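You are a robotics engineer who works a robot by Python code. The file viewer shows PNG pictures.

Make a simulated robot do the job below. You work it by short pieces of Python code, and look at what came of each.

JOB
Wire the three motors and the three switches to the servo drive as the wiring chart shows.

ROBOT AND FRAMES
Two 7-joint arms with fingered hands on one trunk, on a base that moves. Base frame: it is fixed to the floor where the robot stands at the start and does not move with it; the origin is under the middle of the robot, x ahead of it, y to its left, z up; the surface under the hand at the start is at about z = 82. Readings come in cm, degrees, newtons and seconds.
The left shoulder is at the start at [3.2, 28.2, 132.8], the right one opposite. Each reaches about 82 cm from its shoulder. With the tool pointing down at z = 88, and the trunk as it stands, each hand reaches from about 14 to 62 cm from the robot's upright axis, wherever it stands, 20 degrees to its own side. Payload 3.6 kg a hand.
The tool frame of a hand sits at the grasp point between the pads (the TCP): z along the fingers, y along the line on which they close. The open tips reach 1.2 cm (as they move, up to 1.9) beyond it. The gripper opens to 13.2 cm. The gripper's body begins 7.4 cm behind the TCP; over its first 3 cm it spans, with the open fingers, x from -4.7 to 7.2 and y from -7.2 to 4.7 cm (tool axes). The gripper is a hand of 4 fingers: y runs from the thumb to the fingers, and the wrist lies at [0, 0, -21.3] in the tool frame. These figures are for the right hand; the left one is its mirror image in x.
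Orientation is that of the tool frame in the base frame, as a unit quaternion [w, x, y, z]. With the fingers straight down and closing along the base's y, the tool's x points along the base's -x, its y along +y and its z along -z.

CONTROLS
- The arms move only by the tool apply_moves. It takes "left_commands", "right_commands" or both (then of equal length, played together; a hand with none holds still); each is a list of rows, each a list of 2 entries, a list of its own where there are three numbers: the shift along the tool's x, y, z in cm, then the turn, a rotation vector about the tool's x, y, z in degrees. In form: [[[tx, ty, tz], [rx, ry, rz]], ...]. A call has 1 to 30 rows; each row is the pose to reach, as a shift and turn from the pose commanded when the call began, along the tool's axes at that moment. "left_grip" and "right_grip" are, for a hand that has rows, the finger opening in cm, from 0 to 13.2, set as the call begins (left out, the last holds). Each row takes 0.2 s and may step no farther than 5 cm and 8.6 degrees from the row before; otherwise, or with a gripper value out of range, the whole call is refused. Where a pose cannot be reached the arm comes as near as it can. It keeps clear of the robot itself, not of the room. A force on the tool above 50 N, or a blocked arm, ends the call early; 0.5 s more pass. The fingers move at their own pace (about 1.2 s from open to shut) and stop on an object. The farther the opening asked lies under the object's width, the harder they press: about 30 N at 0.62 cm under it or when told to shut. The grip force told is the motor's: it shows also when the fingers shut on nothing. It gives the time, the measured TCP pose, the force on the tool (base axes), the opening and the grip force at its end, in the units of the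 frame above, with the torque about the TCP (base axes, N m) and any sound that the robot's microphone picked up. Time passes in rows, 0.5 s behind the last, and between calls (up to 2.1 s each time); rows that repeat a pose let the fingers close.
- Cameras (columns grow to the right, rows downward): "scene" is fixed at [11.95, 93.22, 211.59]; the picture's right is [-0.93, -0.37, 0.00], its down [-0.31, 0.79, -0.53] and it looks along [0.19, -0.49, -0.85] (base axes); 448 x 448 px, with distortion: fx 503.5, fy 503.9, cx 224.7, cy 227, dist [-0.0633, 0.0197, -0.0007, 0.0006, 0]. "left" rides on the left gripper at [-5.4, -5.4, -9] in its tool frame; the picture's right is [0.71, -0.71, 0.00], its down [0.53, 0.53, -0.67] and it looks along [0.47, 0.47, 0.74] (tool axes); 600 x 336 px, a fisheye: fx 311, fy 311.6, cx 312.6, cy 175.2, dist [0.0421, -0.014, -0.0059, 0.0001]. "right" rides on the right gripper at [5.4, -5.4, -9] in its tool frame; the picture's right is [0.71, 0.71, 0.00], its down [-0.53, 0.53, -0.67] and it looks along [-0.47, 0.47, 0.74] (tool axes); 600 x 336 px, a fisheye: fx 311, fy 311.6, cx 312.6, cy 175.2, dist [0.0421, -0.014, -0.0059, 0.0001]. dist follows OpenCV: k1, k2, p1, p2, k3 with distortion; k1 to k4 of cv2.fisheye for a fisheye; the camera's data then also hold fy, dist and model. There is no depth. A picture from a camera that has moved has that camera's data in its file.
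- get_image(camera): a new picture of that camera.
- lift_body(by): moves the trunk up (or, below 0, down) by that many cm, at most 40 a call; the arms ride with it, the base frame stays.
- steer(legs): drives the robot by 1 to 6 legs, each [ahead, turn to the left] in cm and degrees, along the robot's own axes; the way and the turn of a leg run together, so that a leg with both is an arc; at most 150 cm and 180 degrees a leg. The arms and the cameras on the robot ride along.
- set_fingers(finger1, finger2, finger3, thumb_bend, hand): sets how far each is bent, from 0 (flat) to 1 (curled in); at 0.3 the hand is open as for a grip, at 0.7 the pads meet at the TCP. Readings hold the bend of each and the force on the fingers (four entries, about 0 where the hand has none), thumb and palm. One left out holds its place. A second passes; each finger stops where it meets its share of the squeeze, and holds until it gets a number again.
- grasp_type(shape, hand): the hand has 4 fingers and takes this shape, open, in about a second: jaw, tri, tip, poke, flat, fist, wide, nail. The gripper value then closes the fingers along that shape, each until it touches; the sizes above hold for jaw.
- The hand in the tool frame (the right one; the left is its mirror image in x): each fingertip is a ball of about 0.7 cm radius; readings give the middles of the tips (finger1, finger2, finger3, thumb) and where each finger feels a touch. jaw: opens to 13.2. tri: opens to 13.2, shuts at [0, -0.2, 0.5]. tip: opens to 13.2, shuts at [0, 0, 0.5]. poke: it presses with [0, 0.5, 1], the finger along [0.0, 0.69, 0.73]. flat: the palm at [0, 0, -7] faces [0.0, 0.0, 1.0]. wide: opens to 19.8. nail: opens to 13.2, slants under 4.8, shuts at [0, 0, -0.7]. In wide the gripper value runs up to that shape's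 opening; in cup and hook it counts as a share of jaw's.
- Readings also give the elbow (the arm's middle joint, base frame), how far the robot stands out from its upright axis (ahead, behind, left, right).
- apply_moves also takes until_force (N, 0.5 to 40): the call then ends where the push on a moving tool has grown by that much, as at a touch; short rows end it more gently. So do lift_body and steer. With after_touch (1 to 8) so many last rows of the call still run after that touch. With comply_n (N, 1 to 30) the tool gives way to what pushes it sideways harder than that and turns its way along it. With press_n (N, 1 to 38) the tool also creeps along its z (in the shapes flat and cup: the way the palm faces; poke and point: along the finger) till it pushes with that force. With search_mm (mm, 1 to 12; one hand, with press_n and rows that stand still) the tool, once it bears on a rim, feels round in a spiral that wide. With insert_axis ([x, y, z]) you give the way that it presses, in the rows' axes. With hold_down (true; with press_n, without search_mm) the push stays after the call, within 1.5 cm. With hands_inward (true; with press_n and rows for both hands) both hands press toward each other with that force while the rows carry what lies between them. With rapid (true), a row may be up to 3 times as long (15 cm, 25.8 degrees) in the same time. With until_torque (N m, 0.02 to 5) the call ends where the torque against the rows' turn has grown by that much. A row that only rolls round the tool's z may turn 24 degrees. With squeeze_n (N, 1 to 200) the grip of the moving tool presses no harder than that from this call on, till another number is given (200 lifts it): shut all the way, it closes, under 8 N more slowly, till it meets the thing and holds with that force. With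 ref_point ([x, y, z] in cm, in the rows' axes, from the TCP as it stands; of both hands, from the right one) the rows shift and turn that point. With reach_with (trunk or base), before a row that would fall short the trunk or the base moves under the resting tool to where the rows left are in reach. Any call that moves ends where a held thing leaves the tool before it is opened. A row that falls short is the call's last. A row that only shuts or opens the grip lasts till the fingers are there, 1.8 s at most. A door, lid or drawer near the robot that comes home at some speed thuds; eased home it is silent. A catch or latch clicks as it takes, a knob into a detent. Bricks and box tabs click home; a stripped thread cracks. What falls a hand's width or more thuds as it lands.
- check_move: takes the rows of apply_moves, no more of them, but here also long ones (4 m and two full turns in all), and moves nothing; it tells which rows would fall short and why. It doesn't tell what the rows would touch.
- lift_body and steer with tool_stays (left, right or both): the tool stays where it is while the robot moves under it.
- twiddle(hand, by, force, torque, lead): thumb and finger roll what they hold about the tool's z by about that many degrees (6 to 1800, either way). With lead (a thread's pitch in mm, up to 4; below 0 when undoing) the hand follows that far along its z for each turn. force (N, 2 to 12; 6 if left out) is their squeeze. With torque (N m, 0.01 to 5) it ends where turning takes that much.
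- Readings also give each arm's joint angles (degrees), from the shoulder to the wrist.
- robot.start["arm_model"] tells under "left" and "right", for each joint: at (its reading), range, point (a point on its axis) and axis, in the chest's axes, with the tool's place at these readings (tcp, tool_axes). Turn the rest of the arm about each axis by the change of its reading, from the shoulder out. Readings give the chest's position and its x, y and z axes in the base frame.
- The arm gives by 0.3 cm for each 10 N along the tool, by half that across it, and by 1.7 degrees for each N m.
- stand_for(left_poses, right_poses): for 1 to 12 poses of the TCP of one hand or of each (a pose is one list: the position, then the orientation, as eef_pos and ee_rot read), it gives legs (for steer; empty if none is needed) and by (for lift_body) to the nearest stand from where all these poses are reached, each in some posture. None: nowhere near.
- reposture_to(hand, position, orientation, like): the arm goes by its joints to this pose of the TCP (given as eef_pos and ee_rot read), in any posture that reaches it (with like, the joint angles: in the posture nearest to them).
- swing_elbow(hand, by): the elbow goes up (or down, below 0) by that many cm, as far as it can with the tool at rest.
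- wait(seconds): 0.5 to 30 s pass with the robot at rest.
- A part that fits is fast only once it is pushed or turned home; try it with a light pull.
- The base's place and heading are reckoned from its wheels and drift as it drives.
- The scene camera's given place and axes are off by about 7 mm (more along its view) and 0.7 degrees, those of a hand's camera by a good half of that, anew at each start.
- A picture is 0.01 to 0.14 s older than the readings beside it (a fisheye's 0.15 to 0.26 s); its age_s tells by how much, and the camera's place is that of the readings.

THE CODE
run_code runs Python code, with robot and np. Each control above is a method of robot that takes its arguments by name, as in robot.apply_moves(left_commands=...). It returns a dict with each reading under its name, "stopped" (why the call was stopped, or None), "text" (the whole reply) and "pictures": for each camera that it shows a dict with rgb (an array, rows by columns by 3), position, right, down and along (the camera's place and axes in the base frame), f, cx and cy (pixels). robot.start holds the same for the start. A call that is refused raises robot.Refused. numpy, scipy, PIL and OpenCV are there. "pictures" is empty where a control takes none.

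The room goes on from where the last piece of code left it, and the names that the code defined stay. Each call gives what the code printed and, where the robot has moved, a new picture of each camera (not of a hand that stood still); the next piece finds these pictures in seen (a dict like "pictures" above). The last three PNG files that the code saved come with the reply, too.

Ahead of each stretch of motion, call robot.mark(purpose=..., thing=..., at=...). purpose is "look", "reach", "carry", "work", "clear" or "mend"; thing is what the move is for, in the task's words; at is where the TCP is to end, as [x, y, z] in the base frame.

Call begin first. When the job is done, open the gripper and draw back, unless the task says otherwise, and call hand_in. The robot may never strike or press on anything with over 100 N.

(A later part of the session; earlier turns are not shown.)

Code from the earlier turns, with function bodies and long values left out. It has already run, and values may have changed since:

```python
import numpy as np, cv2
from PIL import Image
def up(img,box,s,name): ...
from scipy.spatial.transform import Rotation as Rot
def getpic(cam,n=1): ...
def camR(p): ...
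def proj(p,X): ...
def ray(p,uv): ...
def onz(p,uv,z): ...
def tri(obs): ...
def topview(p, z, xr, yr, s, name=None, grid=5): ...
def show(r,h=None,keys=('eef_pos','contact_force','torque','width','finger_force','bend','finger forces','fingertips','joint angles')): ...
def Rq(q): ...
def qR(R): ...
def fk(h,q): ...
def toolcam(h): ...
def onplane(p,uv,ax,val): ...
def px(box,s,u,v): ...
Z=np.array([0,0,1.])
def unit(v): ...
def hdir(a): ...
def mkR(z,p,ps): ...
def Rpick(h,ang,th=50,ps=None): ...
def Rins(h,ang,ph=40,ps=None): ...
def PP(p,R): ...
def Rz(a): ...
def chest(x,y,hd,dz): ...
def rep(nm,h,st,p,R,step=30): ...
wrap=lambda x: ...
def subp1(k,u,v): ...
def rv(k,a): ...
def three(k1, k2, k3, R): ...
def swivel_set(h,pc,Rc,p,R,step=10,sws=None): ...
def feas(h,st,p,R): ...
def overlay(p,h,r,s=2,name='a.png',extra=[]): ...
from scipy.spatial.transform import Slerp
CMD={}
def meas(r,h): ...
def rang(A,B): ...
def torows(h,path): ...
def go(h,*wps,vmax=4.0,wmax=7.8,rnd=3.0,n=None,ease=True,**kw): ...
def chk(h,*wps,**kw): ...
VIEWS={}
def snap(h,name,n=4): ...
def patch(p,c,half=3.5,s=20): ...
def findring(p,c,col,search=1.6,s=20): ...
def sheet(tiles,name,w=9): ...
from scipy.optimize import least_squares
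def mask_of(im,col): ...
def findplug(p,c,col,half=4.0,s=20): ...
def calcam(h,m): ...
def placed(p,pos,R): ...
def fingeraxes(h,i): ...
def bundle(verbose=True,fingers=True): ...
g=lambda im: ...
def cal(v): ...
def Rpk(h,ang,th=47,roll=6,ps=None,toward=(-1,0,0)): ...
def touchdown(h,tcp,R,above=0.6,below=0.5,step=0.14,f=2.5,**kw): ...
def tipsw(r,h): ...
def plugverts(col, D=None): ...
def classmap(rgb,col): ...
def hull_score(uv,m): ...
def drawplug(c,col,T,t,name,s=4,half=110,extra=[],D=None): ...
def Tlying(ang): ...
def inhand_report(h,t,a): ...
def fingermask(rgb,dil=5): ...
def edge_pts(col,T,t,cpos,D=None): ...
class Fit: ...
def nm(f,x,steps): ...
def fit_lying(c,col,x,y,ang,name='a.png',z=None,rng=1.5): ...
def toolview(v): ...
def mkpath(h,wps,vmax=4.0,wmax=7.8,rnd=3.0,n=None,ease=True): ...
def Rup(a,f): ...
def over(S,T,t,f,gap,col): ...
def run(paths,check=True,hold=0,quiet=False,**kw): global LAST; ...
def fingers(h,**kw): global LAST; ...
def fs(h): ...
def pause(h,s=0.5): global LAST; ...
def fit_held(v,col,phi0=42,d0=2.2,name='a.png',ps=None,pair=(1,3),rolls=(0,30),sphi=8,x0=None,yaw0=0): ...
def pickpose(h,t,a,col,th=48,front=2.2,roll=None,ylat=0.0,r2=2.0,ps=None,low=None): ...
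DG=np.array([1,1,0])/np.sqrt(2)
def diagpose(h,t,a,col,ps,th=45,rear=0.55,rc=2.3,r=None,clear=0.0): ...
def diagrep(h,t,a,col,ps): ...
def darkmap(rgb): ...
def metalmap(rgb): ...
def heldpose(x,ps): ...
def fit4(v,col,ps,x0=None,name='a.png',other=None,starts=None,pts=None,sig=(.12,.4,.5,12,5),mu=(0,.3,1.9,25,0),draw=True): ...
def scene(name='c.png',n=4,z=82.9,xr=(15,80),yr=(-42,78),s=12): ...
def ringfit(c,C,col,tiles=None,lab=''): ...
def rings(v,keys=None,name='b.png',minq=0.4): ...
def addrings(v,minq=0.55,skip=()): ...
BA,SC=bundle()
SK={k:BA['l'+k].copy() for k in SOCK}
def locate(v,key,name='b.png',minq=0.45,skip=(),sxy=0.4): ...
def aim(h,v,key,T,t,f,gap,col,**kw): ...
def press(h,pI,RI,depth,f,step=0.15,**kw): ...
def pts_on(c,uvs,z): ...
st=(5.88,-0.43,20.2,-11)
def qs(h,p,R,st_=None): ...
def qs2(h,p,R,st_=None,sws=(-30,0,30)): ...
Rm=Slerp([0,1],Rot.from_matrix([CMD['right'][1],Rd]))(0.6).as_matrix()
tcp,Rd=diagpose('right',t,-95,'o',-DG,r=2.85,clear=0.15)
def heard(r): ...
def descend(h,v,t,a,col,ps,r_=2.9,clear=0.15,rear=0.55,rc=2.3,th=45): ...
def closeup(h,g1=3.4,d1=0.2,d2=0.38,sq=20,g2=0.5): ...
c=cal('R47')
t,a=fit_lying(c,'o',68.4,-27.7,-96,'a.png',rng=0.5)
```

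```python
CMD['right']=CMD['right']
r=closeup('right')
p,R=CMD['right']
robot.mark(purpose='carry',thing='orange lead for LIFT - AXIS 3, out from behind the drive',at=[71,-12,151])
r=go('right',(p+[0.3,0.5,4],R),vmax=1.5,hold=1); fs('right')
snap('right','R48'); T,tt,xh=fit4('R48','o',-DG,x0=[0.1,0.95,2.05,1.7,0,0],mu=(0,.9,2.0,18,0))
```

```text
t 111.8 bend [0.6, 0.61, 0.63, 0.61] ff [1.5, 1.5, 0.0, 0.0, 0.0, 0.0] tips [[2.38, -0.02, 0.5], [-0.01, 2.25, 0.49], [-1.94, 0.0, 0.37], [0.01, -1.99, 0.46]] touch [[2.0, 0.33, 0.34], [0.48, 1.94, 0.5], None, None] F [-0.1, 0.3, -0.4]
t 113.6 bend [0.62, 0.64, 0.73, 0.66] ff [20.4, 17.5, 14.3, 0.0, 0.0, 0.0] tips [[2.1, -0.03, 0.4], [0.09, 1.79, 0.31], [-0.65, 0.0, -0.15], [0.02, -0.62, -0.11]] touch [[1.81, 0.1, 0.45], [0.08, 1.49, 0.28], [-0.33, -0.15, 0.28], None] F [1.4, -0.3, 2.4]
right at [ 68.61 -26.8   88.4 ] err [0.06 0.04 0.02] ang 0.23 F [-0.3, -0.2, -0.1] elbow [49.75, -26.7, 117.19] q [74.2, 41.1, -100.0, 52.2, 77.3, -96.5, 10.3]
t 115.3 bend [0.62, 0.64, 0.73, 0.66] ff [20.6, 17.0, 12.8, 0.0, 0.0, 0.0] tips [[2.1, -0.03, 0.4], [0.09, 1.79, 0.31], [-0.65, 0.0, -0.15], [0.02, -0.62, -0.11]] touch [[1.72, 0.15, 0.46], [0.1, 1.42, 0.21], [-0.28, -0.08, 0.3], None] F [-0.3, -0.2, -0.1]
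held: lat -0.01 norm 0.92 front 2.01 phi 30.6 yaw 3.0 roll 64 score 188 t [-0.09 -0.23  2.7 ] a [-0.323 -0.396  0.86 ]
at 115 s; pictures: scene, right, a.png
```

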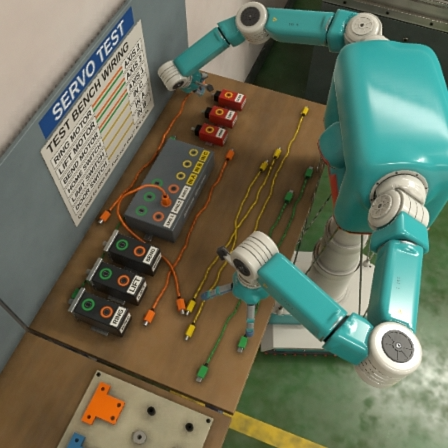

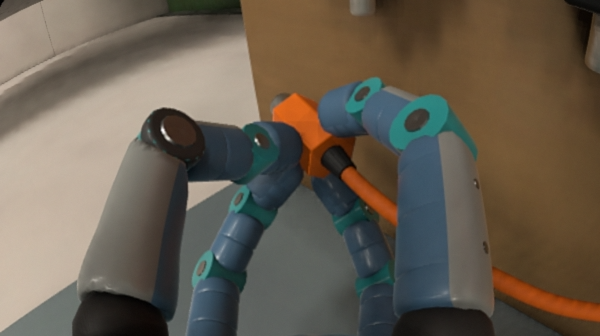

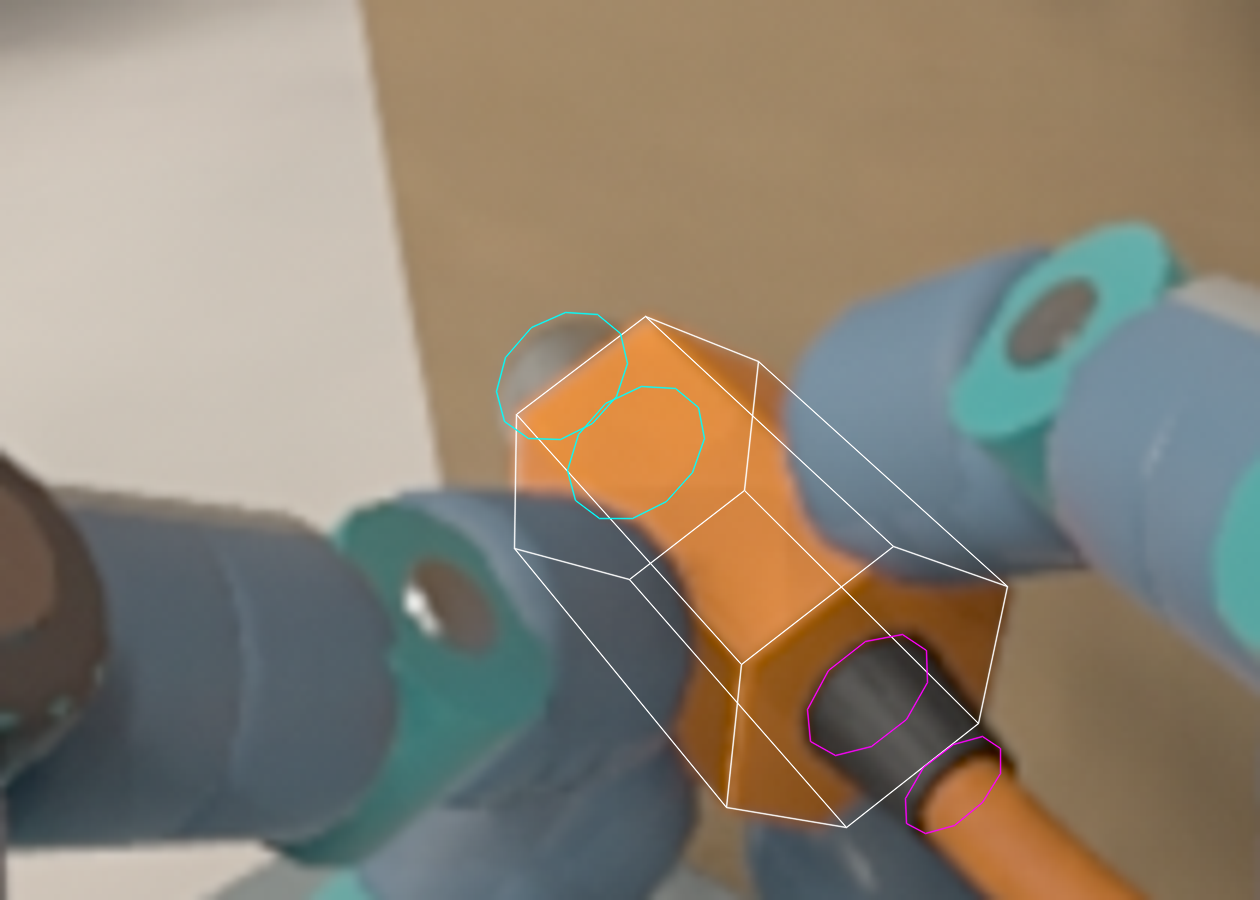

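```python
W=lambda p,a,th,h='right',ps=-DG:(np.array(p,float),Rpick(h,a,th,ps))
hoist=[W([69.5,-23,100],-72,55),W([70,-14,117],-32,80),W([70.5,-3,135],5,100),W([70.5,7,152],32,115)]
land=[W([68,-6,153],30,115),W([47,-21,152],48,115),W([47.5,-18,143],52,105),W([51,-4,128],52,75),W([55,9,112],52,42)]
for p,R in hoist+land:
    d,res=swivel_set('right',*chest(*st),p,R,sws=(-20,10)); print(p,'d%.0f'%d,[(qq.round(0).tolist(),e.round(0).tolist(),ok) for sw,qq,e,ok in res])
chk('right',*hoist)
pE,RE=over(SK['o3'],T,tt,52,1.8,'o'); print(pE,qs2('right',pE,RE))
chk('right',*hoist,*land,(pE,RE))
```

```text
[ 69.5 -23.  100. ] d50 [([58.0, 41.0, -50.0, 77.0, 19.0, -127.0, -21.0], [48.0, -30.0, 111.0], False), ([76.0, 48.0, -82.0, 77.0, 52.0, -116.0, -3.0], [49.0, -30.0, 119.0], False)]
[ 70. -14. 117.] d41 [([62.0, 43.0, -49.0, 106.0, -10.0, -121.0, -58.0], [48.0, -31.0, 113.0], False), ([86.0, 53.0, -81.0, 106.0, 22.0, -119.0, -29.0], [49.0, -31.0, 125.0], False)]
[ 70.5  -3.  135. ] d39 [([72.0, 48.0, -42.0, 111.0, -7.0, -86.0, -69.0], [49.0, -31.0, 119.0], True), ([97.0, 60.0, -76.0, 111.0, 8.0, -86.0, -44.0], [47.0, -34.0, 131.0], True)]
[ 70.5   7.  152. ] d47 [([90.0, 45.0, -42.0, 87.0, 3.0, -47.0, -67.0], [49.0, -27.0, 127.0], True), ([110.0, 55.0, -76.0, 87.0, 3.0, -46.0, -37.0], [46.0, -30.0, 136.0], True)]
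[ 68.  -6. 153.] d41 [([82.0, 66.0, -35.0, 105.0, 15.0, -48.0, -68.0], [46.0, -39.0, 127.0], True), ([-63.0, 136.0, 96.0, 105.0, 8.0, -43.0, -34.0], [41.0, -42.0, 137.0], True)]
[ 47. -21. 152.] d28 [([112.0, 128.0, -64.0, 135.0, 51.0, -13.0, -54.0], [21.0, -56.0, 128.0], True), ([69.0, 145.0, -40.0, 135.0, -63.0, -19.0, 70.0], [11.0, -52.0, 137.0], True)]
[ 47.5 -18.  143. ] d24 [([132.0, 130.0, -90.0, 143.0, 69.0, -16.0, -79.0], [22.0, -57.0, 124.0], True), ([75.0, 140.0, -50.0, 143.0, -68.0, -15.0, 65.0], [14.0, -54.0, 135.0], True)]
[ 51.  -4. 128.] d24 [([53.0, 74.0, -14.0, 144.0, 59.0, -65.0, -81.0], [43.0, -46.0, 121.0], False), ([104.0, 96.0, -75.0, 144.0, 53.0, -40.0, -60.0], [36.0, -49.0, 133.0], False)]
[ 55.   9. 112.] d37 [([70.0, 43.0, -45.0, 115.0, 58.0, -84.0, -89.0], [49.0, -29.0, 117.0], True), ([95.0, 55.0, -76.0, 115.0, 69.0, -60.0, -76.0], [48.0, -31.0, 129.0], True)]
24 every row is in reach
right fingertips at the last pose, as now bent (base frame): [[72.1, 6.5, 150.8], [70.5, 8.7, 150.9], [70.0, 7.4, 152.3], [70.5, 6.7, 152.3]]
[57.11680941 16.68435378 94.37055836] d47 -30:[59, 21, -52, 87, 44, -77, 73] 0:[78, 29, -77, 87, 60, -60, 88] 30:[98, 29, -104, 87, 74, -41, 98]
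24 right hand would fall short: row 12, 13, 14, 15 (row 12: joint 1, 4 at its end (1 is at the shoulder); short by 8.0 cm and 12.0 degrees; another posture of the arm reaches the last pose; with reach_with the robot looks for a place from which the rows are in reach)
right fingertips at the last pose, as now bent (base frame): [[56.7, 18.8, 94.6], [58.9, 17.1, 94.7], [57.3, 16.1, 94.2], [56.6, 16.6, 94.1]]
at 115 s; pictures: scene
```

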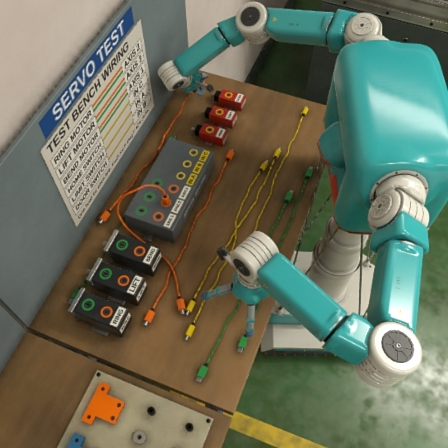

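```python
S=getpic('scene',4); up(g(S['rgb']),(200,0,448,130),5,'b.png')
def W2(p,a,th,roll,h='right',ps=-DG):
    R=Rpick(h,a,th,ps); return np.array(p,float),R@Rz(roll)
print((W2([0,0,0],0,90,90)[1]@(-DG)).round(2))
hoist=[W2([69.5,-23,100],-70,52,22),W2([70,-14,117],-25,75,65),W2([70.5,-3,135],8,95,92),W2([70.5,7,152],30,110,105)]
land=[W2([68,-6,153],25,105,105),W2([47,-21,152],25,88,115),W2([47.5,-18,143],30,78,125),W2([51,-4,128],40,58,145),W2([55,9,112],48,40,168)]
for p,R in hoist+land:
    d,res=swivel_set('right',*chest(*st),p,R,sws=(-20,10)); print(p,'d%.0f'%d,[(qq.round(0).tolist(),e.round(0).tolist(),ok) for sw,qq,e,ok in res])
chk('right',*hoist)
chk('right',*hoist,*land,(pE,RE))
```

```text
[ 0. -1.  0.]
[ 69.5 -23.  100. ] d50 [([57.0, 43.0, -49.0, 80.0, 22.0, -126.0, 1.0], [48.0, -31.0, 111.0], False), ([77.0, 50.0, -82.0, 80.0, 54.0, -113.0, 19.0], [49.0, -31.0, 120.0], True)]
[ 70. -14. 117.] d39 [([61.0, 47.0, -46.0, 111.0, -1.0, -117.0, 7.0], [48.0, -33.0, 114.0], False), ([87.0, 58.0, -80.0, 111.0, 26.0, -112.0, 35.0], [48.0, -34.0, 126.0], True)]
[ 70.5  -3.  135. ] d39 [([73.0, 50.0, -40.0, 111.0, 2.0, -86.0, 21.0], [49.0, -32.0, 120.0], True), ([99.0, 63.0, -75.0, 111.0, 15.0, -82.0, 47.0], [47.0, -35.0, 132.0], True)]
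[ 70.5   7.  152. ] d48 [([92.0, 45.0, -42.0, 87.0, 10.0, -52.0, 32.0], [49.0, -26.0, 128.0], True), ([112.0, 55.0, -75.0, 87.0, 13.0, -48.0, 59.0], [46.0, -30.0, 137.0], True)]
[ 68.  -6. 153.] d42 [([89.0, 65.0, -36.0, 103.0, 27.0, -61.0, 27.0], [46.0, -37.0, 130.0], True), ([-58.0, 138.0, 97.0, 103.0, 30.0, -49.0, 53.0], [40.0, -41.0, 138.0], True)]
[ 47. -21. 152.] d33 [([63.0, 123.0, 3.0, 125.0, 93.0, -59.0, 34.0], [22.0, -53.0, 136.0], True), ([60.0, 149.0, -10.0, 125.0, 111.0, -32.0, 27.0], [10.0, -49.0, 140.0], False)]
[ 47.5 -18.  143. ] d28 [([90.0, 111.0, -24.0, 135.0, 92.0, -68.0, 47.0], [28.0, -54.0, 133.0], True), ([62.0, 137.0, -11.0, 135.0, 104.0, -39.0, 42.0], [15.0, -52.0, 139.0], True)]
[ 51.  -4. 128.] d28 [([75.0, 64.0, -24.0, 136.0, 70.0, -94.0, 72.0], [47.0, -39.0, 125.0], True), ([111.0, 84.0, -68.0, 136.0, 78.0, -67.0, 79.0], [40.0, -44.0, 136.0], True)]
[ 55.   9. 112.] d38 [([71.0, 41.0, -46.0, 114.0, 57.0, -88.0, 83.0], [49.0, -28.0, 117.0], True), ([95.0, 53.0, -76.0, 114.0, 70.0, -65.0, 95.0], [49.0, -30.0, 129.0], True)]
24 every row is in reach
right fingertips at the last pose, as now bent (base frame): [[70.2, 9.1, 151.1], [69.8, 7.8, 153.5], [70.6, 6.6, 152.2], [70.7, 7.0, 151.4]]
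26 every row is in reach
right fingertips at the last pose, as now bent (base frame): [[56.7, 18.8, 94.6], [58.9, 17.1, 94.7], [57.3, 16.1, 94.2], [56.6, 16.6, 94.1]]
at 115 s; pictures: scene, b.png
```

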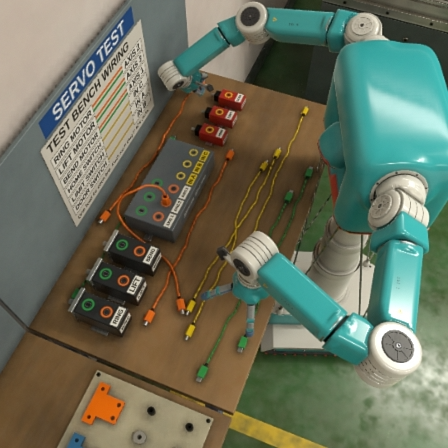

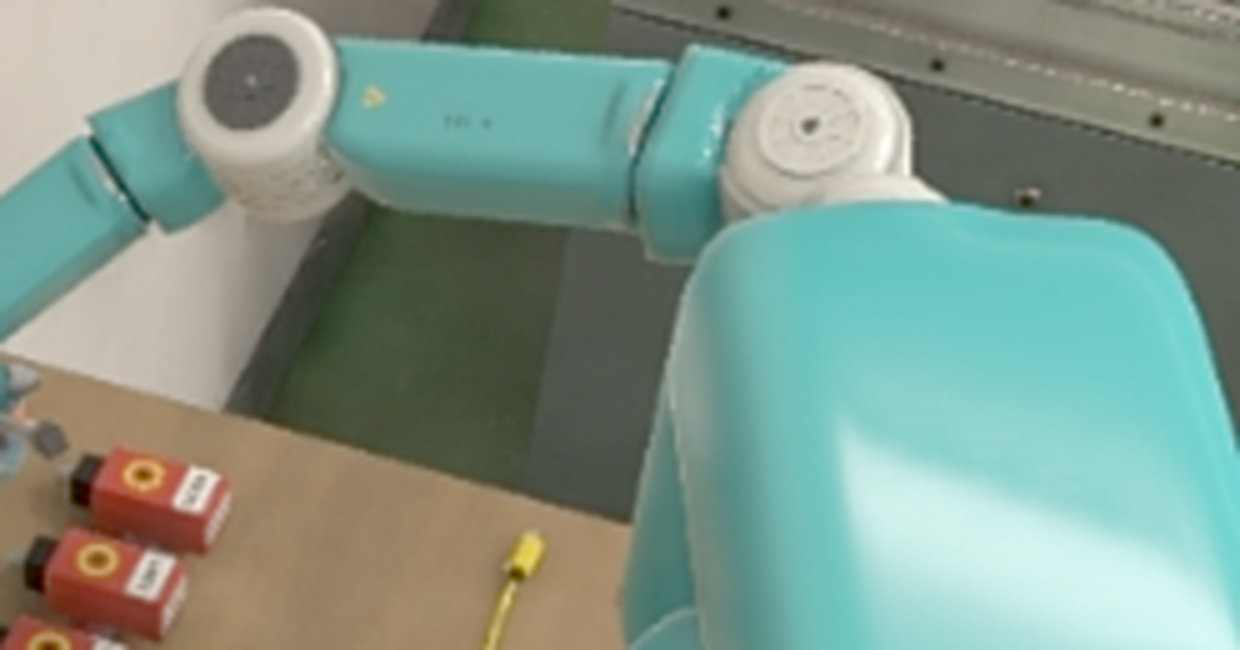

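```python
r=go('right',*hoist,vmax=3.6,wmax=6.5); fs('right'); heard(r)
S=getpic('scene',2); up(g(S['rgb']),(40,0,300,300),4,'b.png')
```

```text
right at [ 70.46   7.26 152.  ] err [-0.04  0.26  0.  ] ang 0.30 F [-0.3, 0.9, -0.3] elbow [44.96, -30.09, 139.57] q [114.4, 58.1, -81.7, 92.3, 9.6, -49.1, 67.1]
t 121.0 bend [0.62, 0.66, 0.73, 0.66] ff [20.2, 18.6, 0.0, 0.0, 0.1, 0.0] tips [[2.16, -0.04, 0.45], [-0.05, 1.41, 0.3], [-0.63, -0.01, -0.06], [0.0, -0.67, 0.0]] touch [[1.7, 0.05, 0.32], [0.11, 1.18, 0.26], None, None] F [-0.3, 0.9, -0.3]
at 122 s; pictures: scene, right, b.png
```

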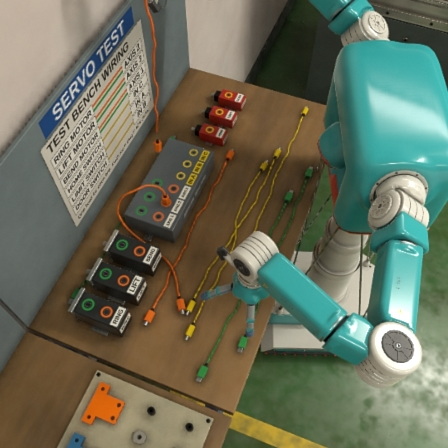

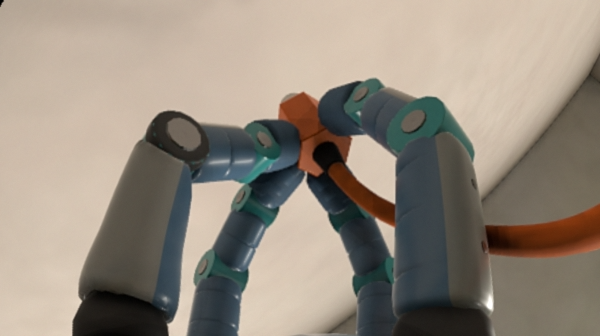

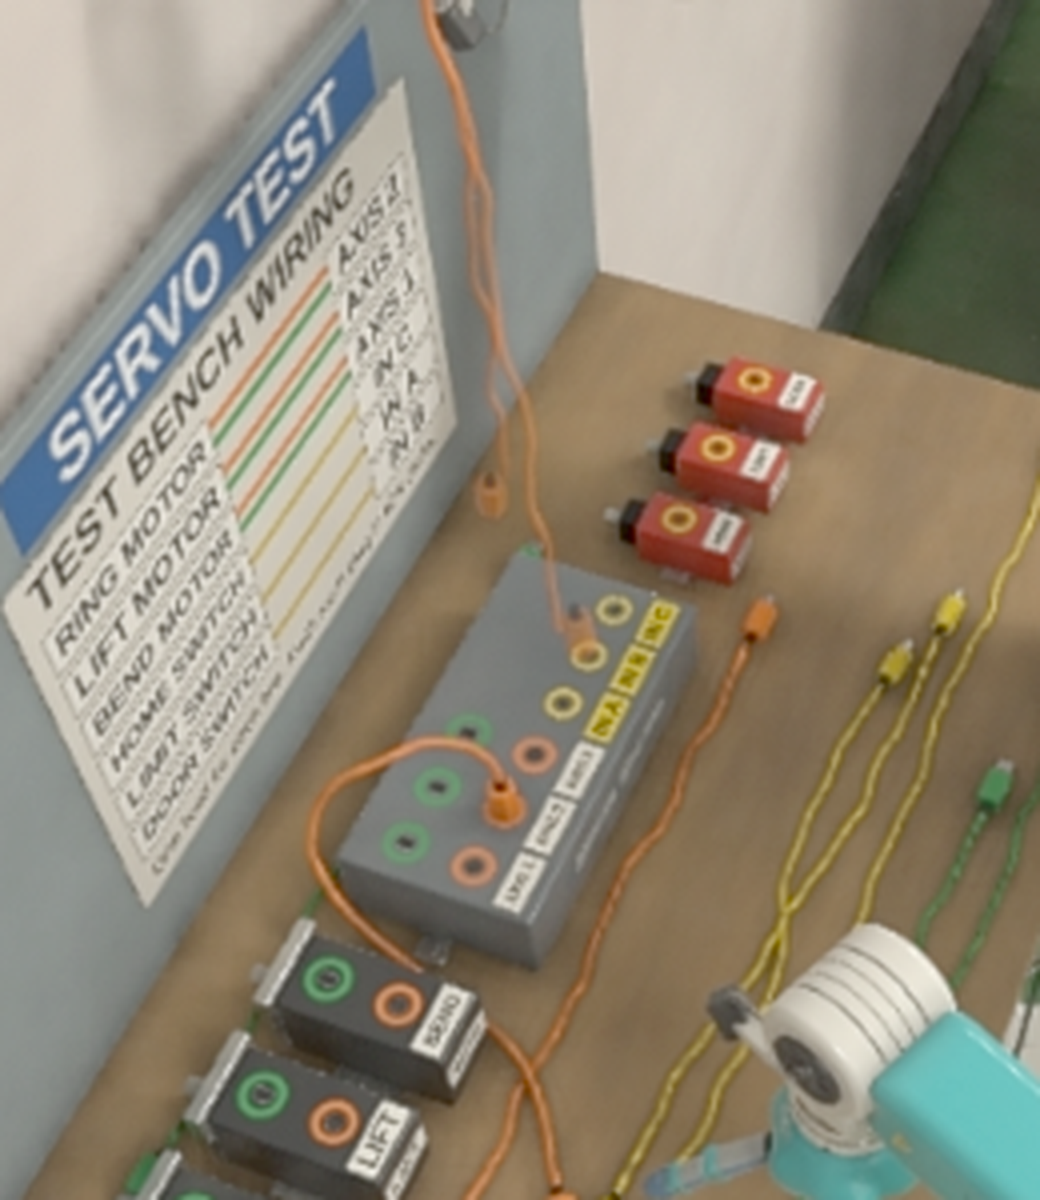

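```python
def blobs(img,col,box):
    x0,y0,x1,y1=box; im=img[y0:y1,x0:x1].astype(float); r_,g_,b_=im[...,0],im[...,1],im[...,2]
    m={'o':(r_>1.7*g_)&(r_>110)&(g_>1.5*b_),'g':(g_>1.5*r_)&(g_>60)}[col].astype(np.uint8)
    return m
tiles=[]
for i in range(6):
    S=robot.get_image(camera='scene'); im=S['pictures']['scene']['rgb']; tiles.append(im[0:220,110:240]); print(S.get('t'))
Image.fromarray(np.concatenate(tiles,1)).resize((130*6*2,440),Image.LANCZOS).save('b.png')
snap('right','R49',1); T,tt,xh=fit4('R49','o',-DG,x0=xh,mu=(0,.9,2.0,18,0))
```

```text
None
None
None
None
None
None
held: lat -0.01 norm 0.95 front 2.50 phi 20.5 yaw -3.4 roll 129 score 186 t [-0.1   0.13  3.17] a [-0.289 -0.205  0.935]
at 129 s; pictures: b.png, a.png
```

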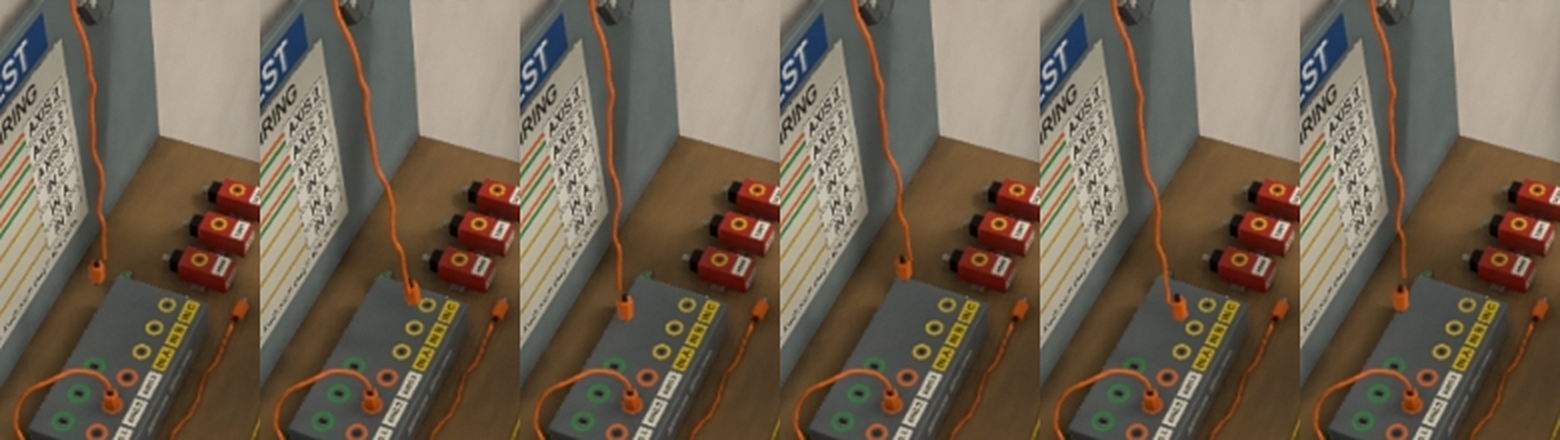

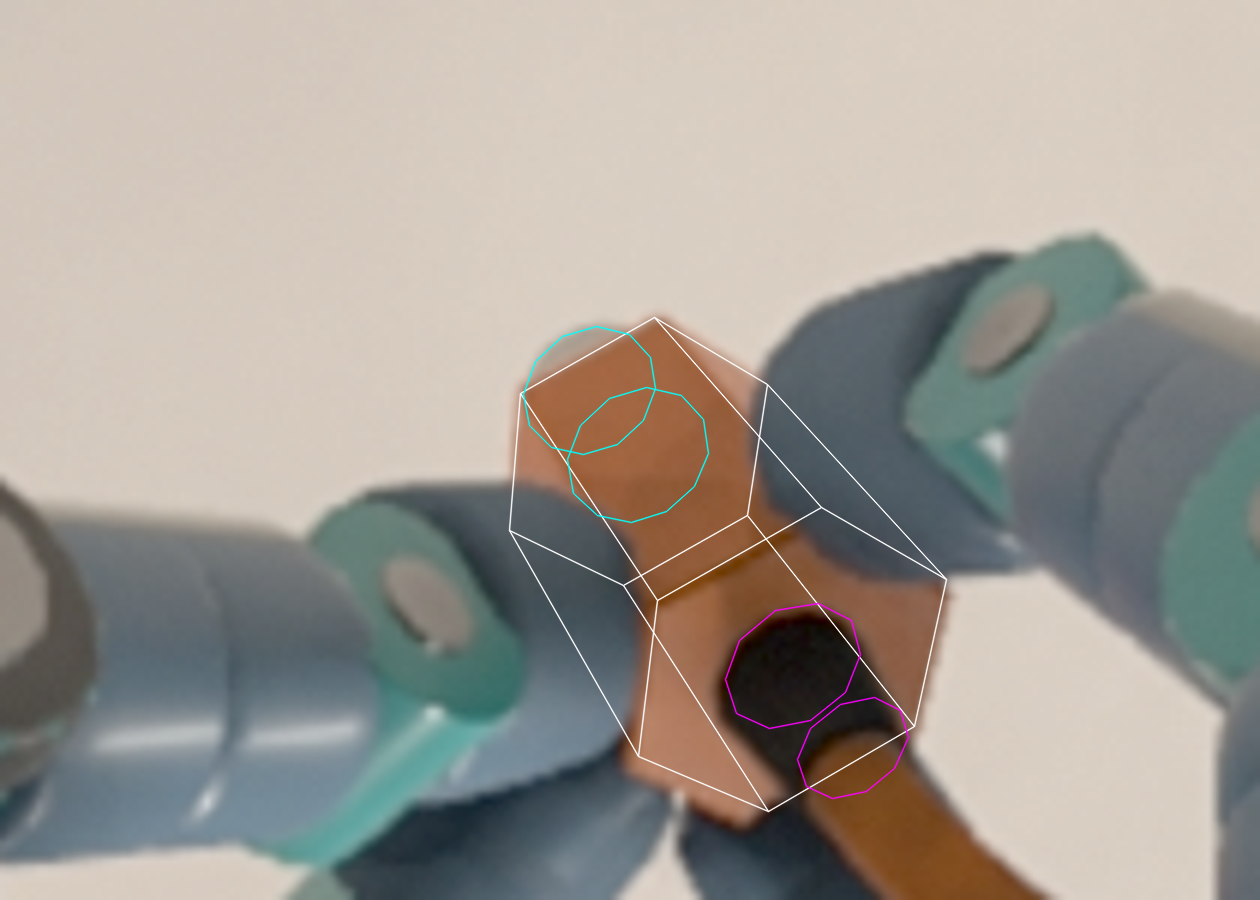

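```python
for z in (92,96,100): print(onz(SC,(167,146),z).round(1))
land=[W2([66,-8,152],25,103,105),W2([50,-26,148],25,88,112),W2([49.5,-25,140],28,80,120),W2([51,-9,126],40,58,145),W2([54.5,7,110],48,38,168)]
pE,RE=over(SK['o3'],T,tt,52,2.2,'o')
robot.mark(purpose='carry',thing='orange lead for LIFT - AXIS 3: plug to AXIS 3',at=pE.round(1).tolist())
chk('right',*land,(pE,RE))
r=go('right',*land[:3],vmax=3.0,wmax=6); fs('right'); heard(r)
```

```text
[65.   5.9 92. ]
[63.2  8.8 96. ]
[ 61.4  11.7 100. ]
16 right hand would fall short: row 12, 13, 14, 15, 16 (row 12: joint 1, 2 at its end (1 is at the shoulder); short by 5.2 cm and 6.0 degrees; another posture of the arm reaches the last pose; with reach_with the robot looks for a place from which the rows are in reach)
right fingertips at the last pose, as now bent (base frame): [[57.1, 19.0, 95.4], [58.5, 16.9, 95.3], [56.9, 16.4, 95.2], [56.3, 16.9, 95.1]]
right at [ 49.46 -24.97 140.05] err [-0.04  0.03  0.05] ang 0.16 F [0.5, 0.0, -0.3] elbow [21.22, -56.21, 126.8] q [133.8, 132.0, -77.7, 141.7, 91.0, -57.8, 26.6]
t 134.8 bend [0.61, 0.67, 0.73, 0.67] ff [14.9, 13.0, 0.0, 0.0, 11.9, 0.0] tips [[2.08, -0.01, 0.63], [0.05, 1.43, 0.3], [-0.55, 0.05, -0.05], [-0.03, -0.74, 0.22]] touch [[1.77, -0.04, 0.49], [0.22, 1.08, 0.27], None, [0.05, -0.39, 0.18]] F [0.5, 0.0, -0.3]
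at 135 s; pictures: scene, right
```

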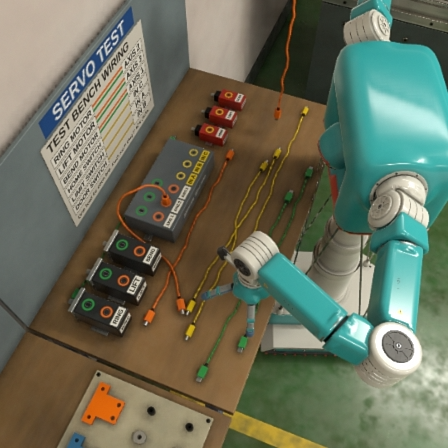

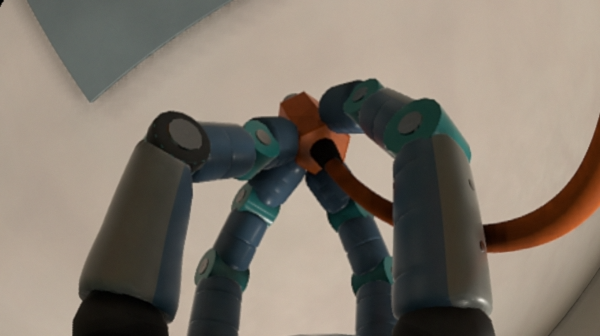

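```python
for z in (84,86,88): print(onz(SC,(277,115),z).round(1))
cands={'a':[W2([54,-20,134],35,75,125),W2([56,-8,124],50,62,145),W2([56,7,110],52,40,168)],
'b':[W2([55,-20,135],25,68,120),W2([57,-8,122],35,48,140),W2([56,7,108],48,32,168)],
'c':[W2([55,-19,134],50,85,130),W2([56,-6,122],65,68,155),W2([56,8,108],60,42,175)],
'd':[W2([58,-20,134],20,85,115),W2([60,-6,122],40,70,140),W2([57,8,108],50,42,168)]}
for k,w in cands.items(): print(k); chk('right',*w,(pE,RE))
```

```text
[ 39.4 -26.1  84. ]
[ 38.9 -24.2  86. ]
[ 38.5 -22.3  88. ]
a
20 every row is in reach
right fingertips at the last pose, as now bent (base frame): [[57.2, 19.0, 95.3], [58.4, 16.8, 95.2], [57.0, 16.4, 95.1], [56.4, 17.0, 94.9]]
b
20 every row is in reach
right fingertips at the last pose, as now bent (base frame): [[57.2, 19.0, 95.3], [58.4, 16.8, 95.2], [57.0, 16.4, 95.1], [56.4, 17.0, 94.9]]
c
20 every row is in reach
right fingertips at the last pose, as now bent (base frame): [[57.2, 19.0, 95.3], [58.4, 16.8, 95.2], [57.0, 16.4, 95.1], [56.4, 17.0, 94.9]]
d
20 right hand would fall short: row 11, 12, 13, 14, 15, 16, 17, 18, 19, 20 (row 11: joint 1, 2 at its end (1 is at the shoulder); short by 0.5 cm and 1.0 degrees; another posture of the arm reaches the last pose; with reach_with the robot looks for a place from which the rows are in reach)
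right fingertips at the last pose, as now bent (base frame): [[57.2, 19.0, 95.3], [58.4, 16.8, 95.2], [57.0, 16.4, 95.1], [56.4, 17.0, 94.9]]
at 140 s; pictures: scene
```

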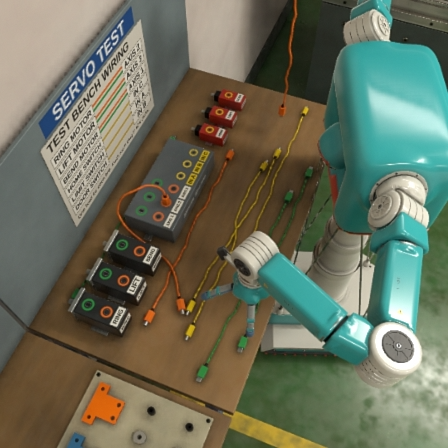

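```python
r=go('right',*cands['a'],(pE,RE),vmax=3.2,wmax=6,hold=1); fs('right'); heard(r)
snap('right','R50'); T,tt,xh=fit4('R50','o',-DG,x0=xh,mu=(0,.9,2.2,18,0))
p,R,S3=aim('right','R50','o3',T,tt,52,0.4,'o',skip=('o2',))
c=scene('c.png')
```

```text
right at [57.03 16.74 95.14] err [ 0.06 -0.14 -0.15] ang 0.20 F [0.3, 0.2, 0.0] elbow [48.81, -15.48, 126.31] q [95.8, 26.6, -99.6, 80.2, 87.1, -50.5, 99.4]
t 147.7 bend [0.61, 0.67, 0.73, 0.67] ff [14.3, 12.2, 0.0, 0.0, 11.7, 0.0] tips [[2.08, -0.01, 0.63], [0.05, 1.43, 0.3], [-0.55, 0.05, -0.05], [-0.03, -0.74, 0.22]] touch [[1.73, -0.05, 0.39], [0.14, 1.07, 0.28], None, [-0.02, -0.41, 0.25]] F [0.3, 0.2, 0.0]
held: lat -0.01 norm 0.95 front 2.64 phi 18.9 yaw -3.5 roll 188 score 158 t [-0.09  0.15  3.3 ] a [-0.272 -0.185  0.944]
o3 off [ 0.09 -0.23  0.  ] r 1.522 1.022 q 0.79
g2 off [ 0.05 -0.29  0.  ] r 1.600 1.100 q 0.79
g1 off [ 0.05 -0.34  0.  ] r 1.605 1.100 q 0.48
shift [ 0.18 -0.26 -0.2 ] cost 1.6
tip - socket [-0.05  0.17  2.12] tilt 1.5 [1.2 0.8]
at 148 s; pictures: scene, right, a.png, b.png, c.png
```

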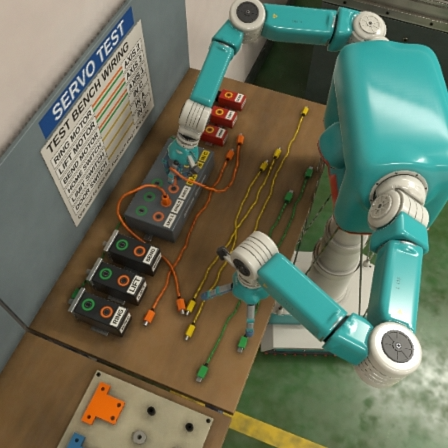

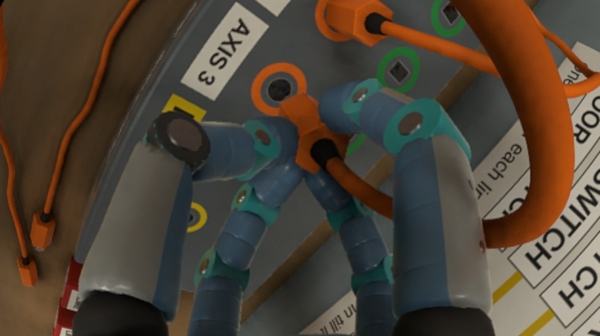

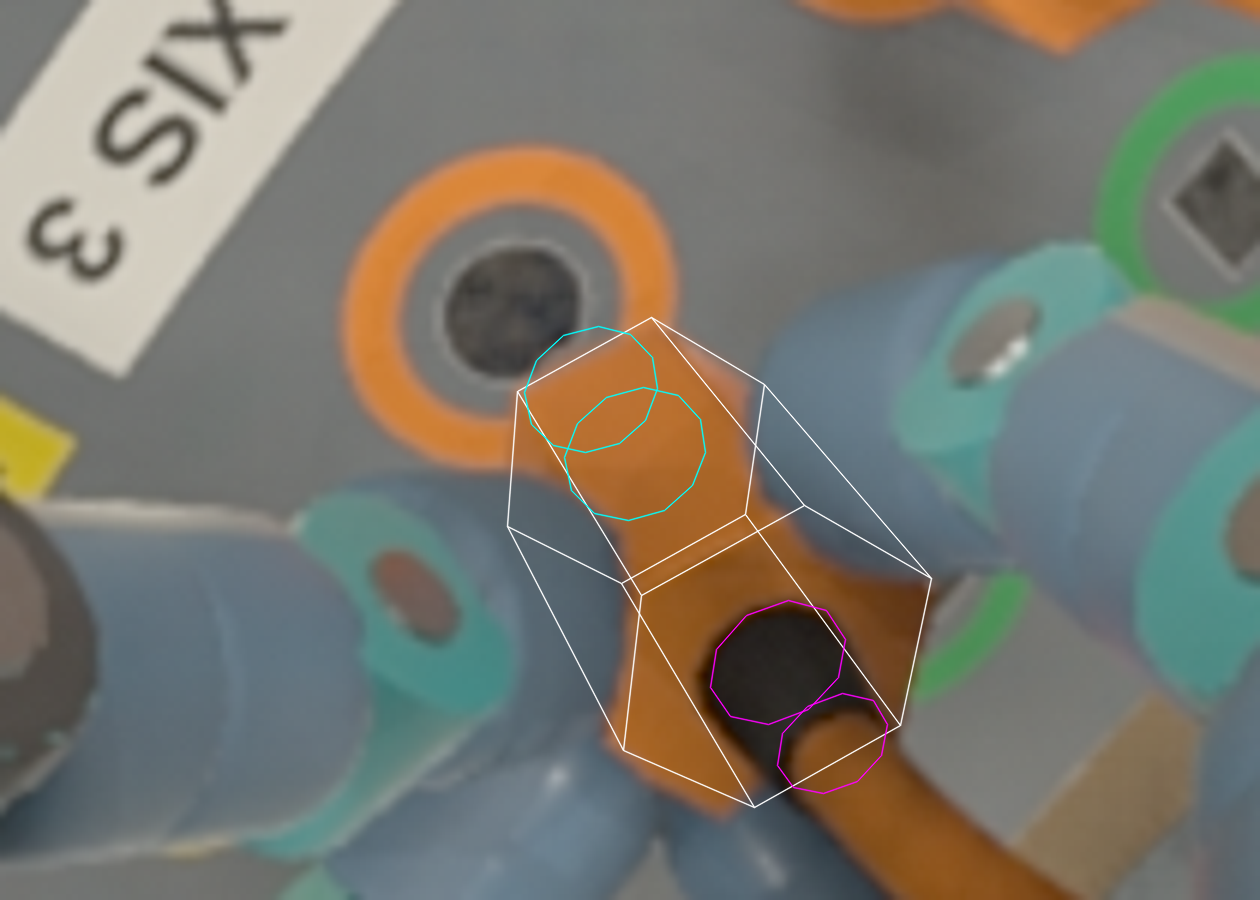

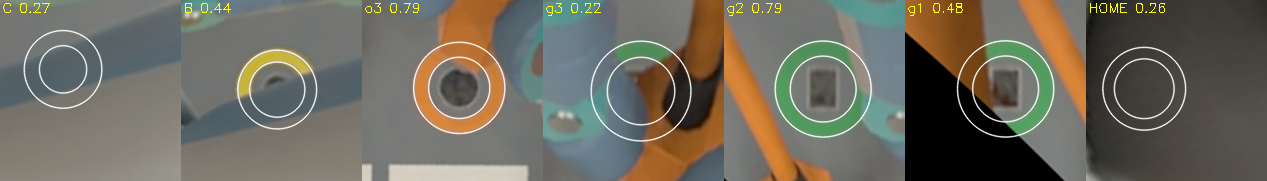

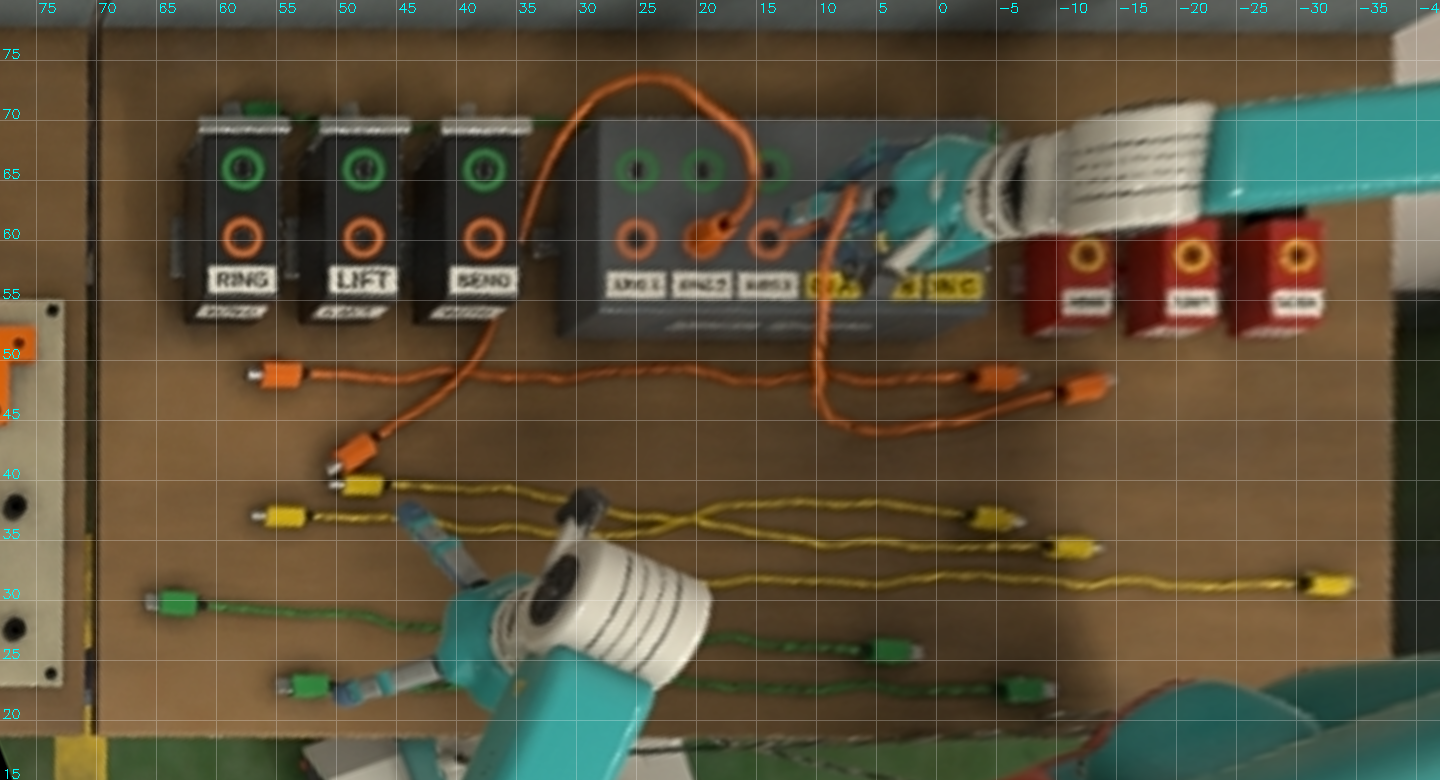

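```python
res=[]
for fr in (1.9,2.2,2.5):
    for ph in (1.2,2.0,2.8):
        res.append(fit4('R50','o',-DG,x0=[0,.95,fr,ph,0,0.2],mu=(0,.9,2.2,18,0),sig=(.25,.4,.5,12,8),draw=False))
c=toolview('R50'); up(g(c['rgb']),(250,60,390,200),8,'b.png')
```

```text
held: lat 0.01 norm 0.90 front 2.57 phi 19.6 yaw -3.5 roll 12 score 149 t [-0.11  0.1   3.22] a [-0.28  -0.193  0.94 ]
held: lat 0.01 norm 0.90 front 2.57 phi 19.5 yaw -3.5 roll 12 score 149 t [-0.11  0.09  3.21] a [-0.279 -0.193  0.941]
held: lat 0.01 norm 0.90 front 2.57 phi 19.6 yaw -3.5 roll 12 score 149 t [-0.11  0.09  3.22] a [-0.279 -0.193  0.941]
held: lat 0.01 norm 0.90 front 2.57 phi 19.5 yaw -3.5 roll 12 score 149 t [-0.11  0.1   3.22] a [-0.279 -0.192  0.941]
held: lat 0.01 norm 0.90 front 2.57 phi 19.5 yaw -3.5 roll 12 score 149 t [-0.11  0.1   3.22] a [-0.279 -0.193  0.941]
held: lat 0.01 norm 0.90 front 2.57 phi 19.6 yaw -3.5 roll 12 score 149 t [-0.11  0.09  3.22] a [-0.28  -0.194  0.94 ]
held: lat 0.01 norm 0.90 front 2.58 phi 19.6 yaw -3.5 roll 12 score 149 t [-0.11  0.1   3.23] a [-0.28  -0.194  0.94 ]
held: lat 0.01 norm 0.90 front 2.57 phi 19.6 yaw -3.5 roll 12 score 149 t [-0.11  0.09  3.22] a [-0.28  -0.194  0.94 ]
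held: lat 0.01 norm 0.90 front 2.57 phi 19.6 yaw -3.5 roll 12 score 149 t [-0.11  0.09  3.22] a [-0.28  -0.194  0.94 ]
at 148 s; pictures: b.png
```

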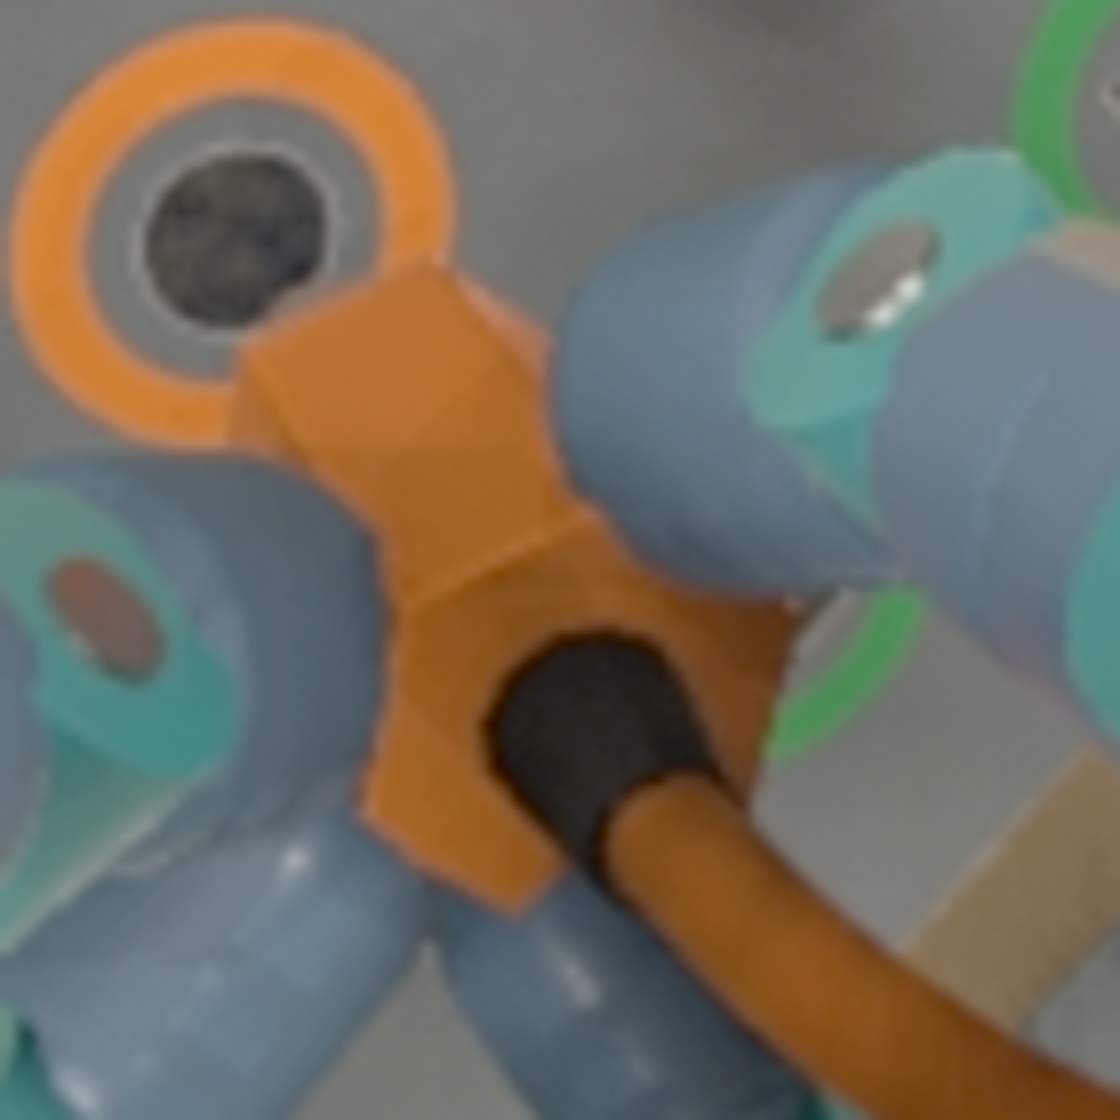

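```python
def pnp(v,col,ps,front,rear,x0,org,s,name='a.png'):
    c=toolview(v); V=plugverts(col)[0]; n=len(V)//2; best=None
    for sg in (1,-1):
        for k in range(n):
            idx=[(k+sg*i)%n for i in front]+[n+(k+sg*i)%n for i in rear]
            uv=np.array([px(org,s,*p) for p in list(front.values())+list(rear.values())])
            f=lambda x:(proj(c,V[idx]@heldpose(x,ps)[0].T+heldpose(x,ps)[1])-uv).ravel()
            so=least_squares(f,x0)
            if best is None or so.cost<best.cost-1e-6: best=so
    x=best.x; T,t=heldpose(x,ps); drawplug(c,col,T,t,name,s=6,half=75)
    print('rms %.2f'%np.sqrt(2*best.cost/len(best.fun)),'held: lat %.2f norm %.2f front %.2f phi %.1f yaw %.1f roll %.0f'%(x[0],x[1],x[2],x[3]*10,x[4]*10,x[5]*20),'t',t.round(2),'a',T[:,2].round(3)); return T,t,x
T2,t2,x2=pnp('R50','o',-DG,{0:(245,350),1:(435,258),2:(552,337)},{0:(405,608),1:(595,510),2:(800,612),4:(520,915),5:(360,810)},[0,.9,2.4,2,0,0.5],(250,60),8)
print((t2+1.2*T2[:,2]).round(2),(tt+1.2*T[:,2]).round(2))
```

```text
rms 1.39 held: lat -0.09 norm 0.89 front 2.74 phi 18.1 yaw -3.5 roll -49 t [-0.18  0.18  3.37] a [-0.261 -0.176  0.949]
[-0.49 -0.03  4.51] [-0.42 -0.07  4.43]
at 148 s; pictures: a.png
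```

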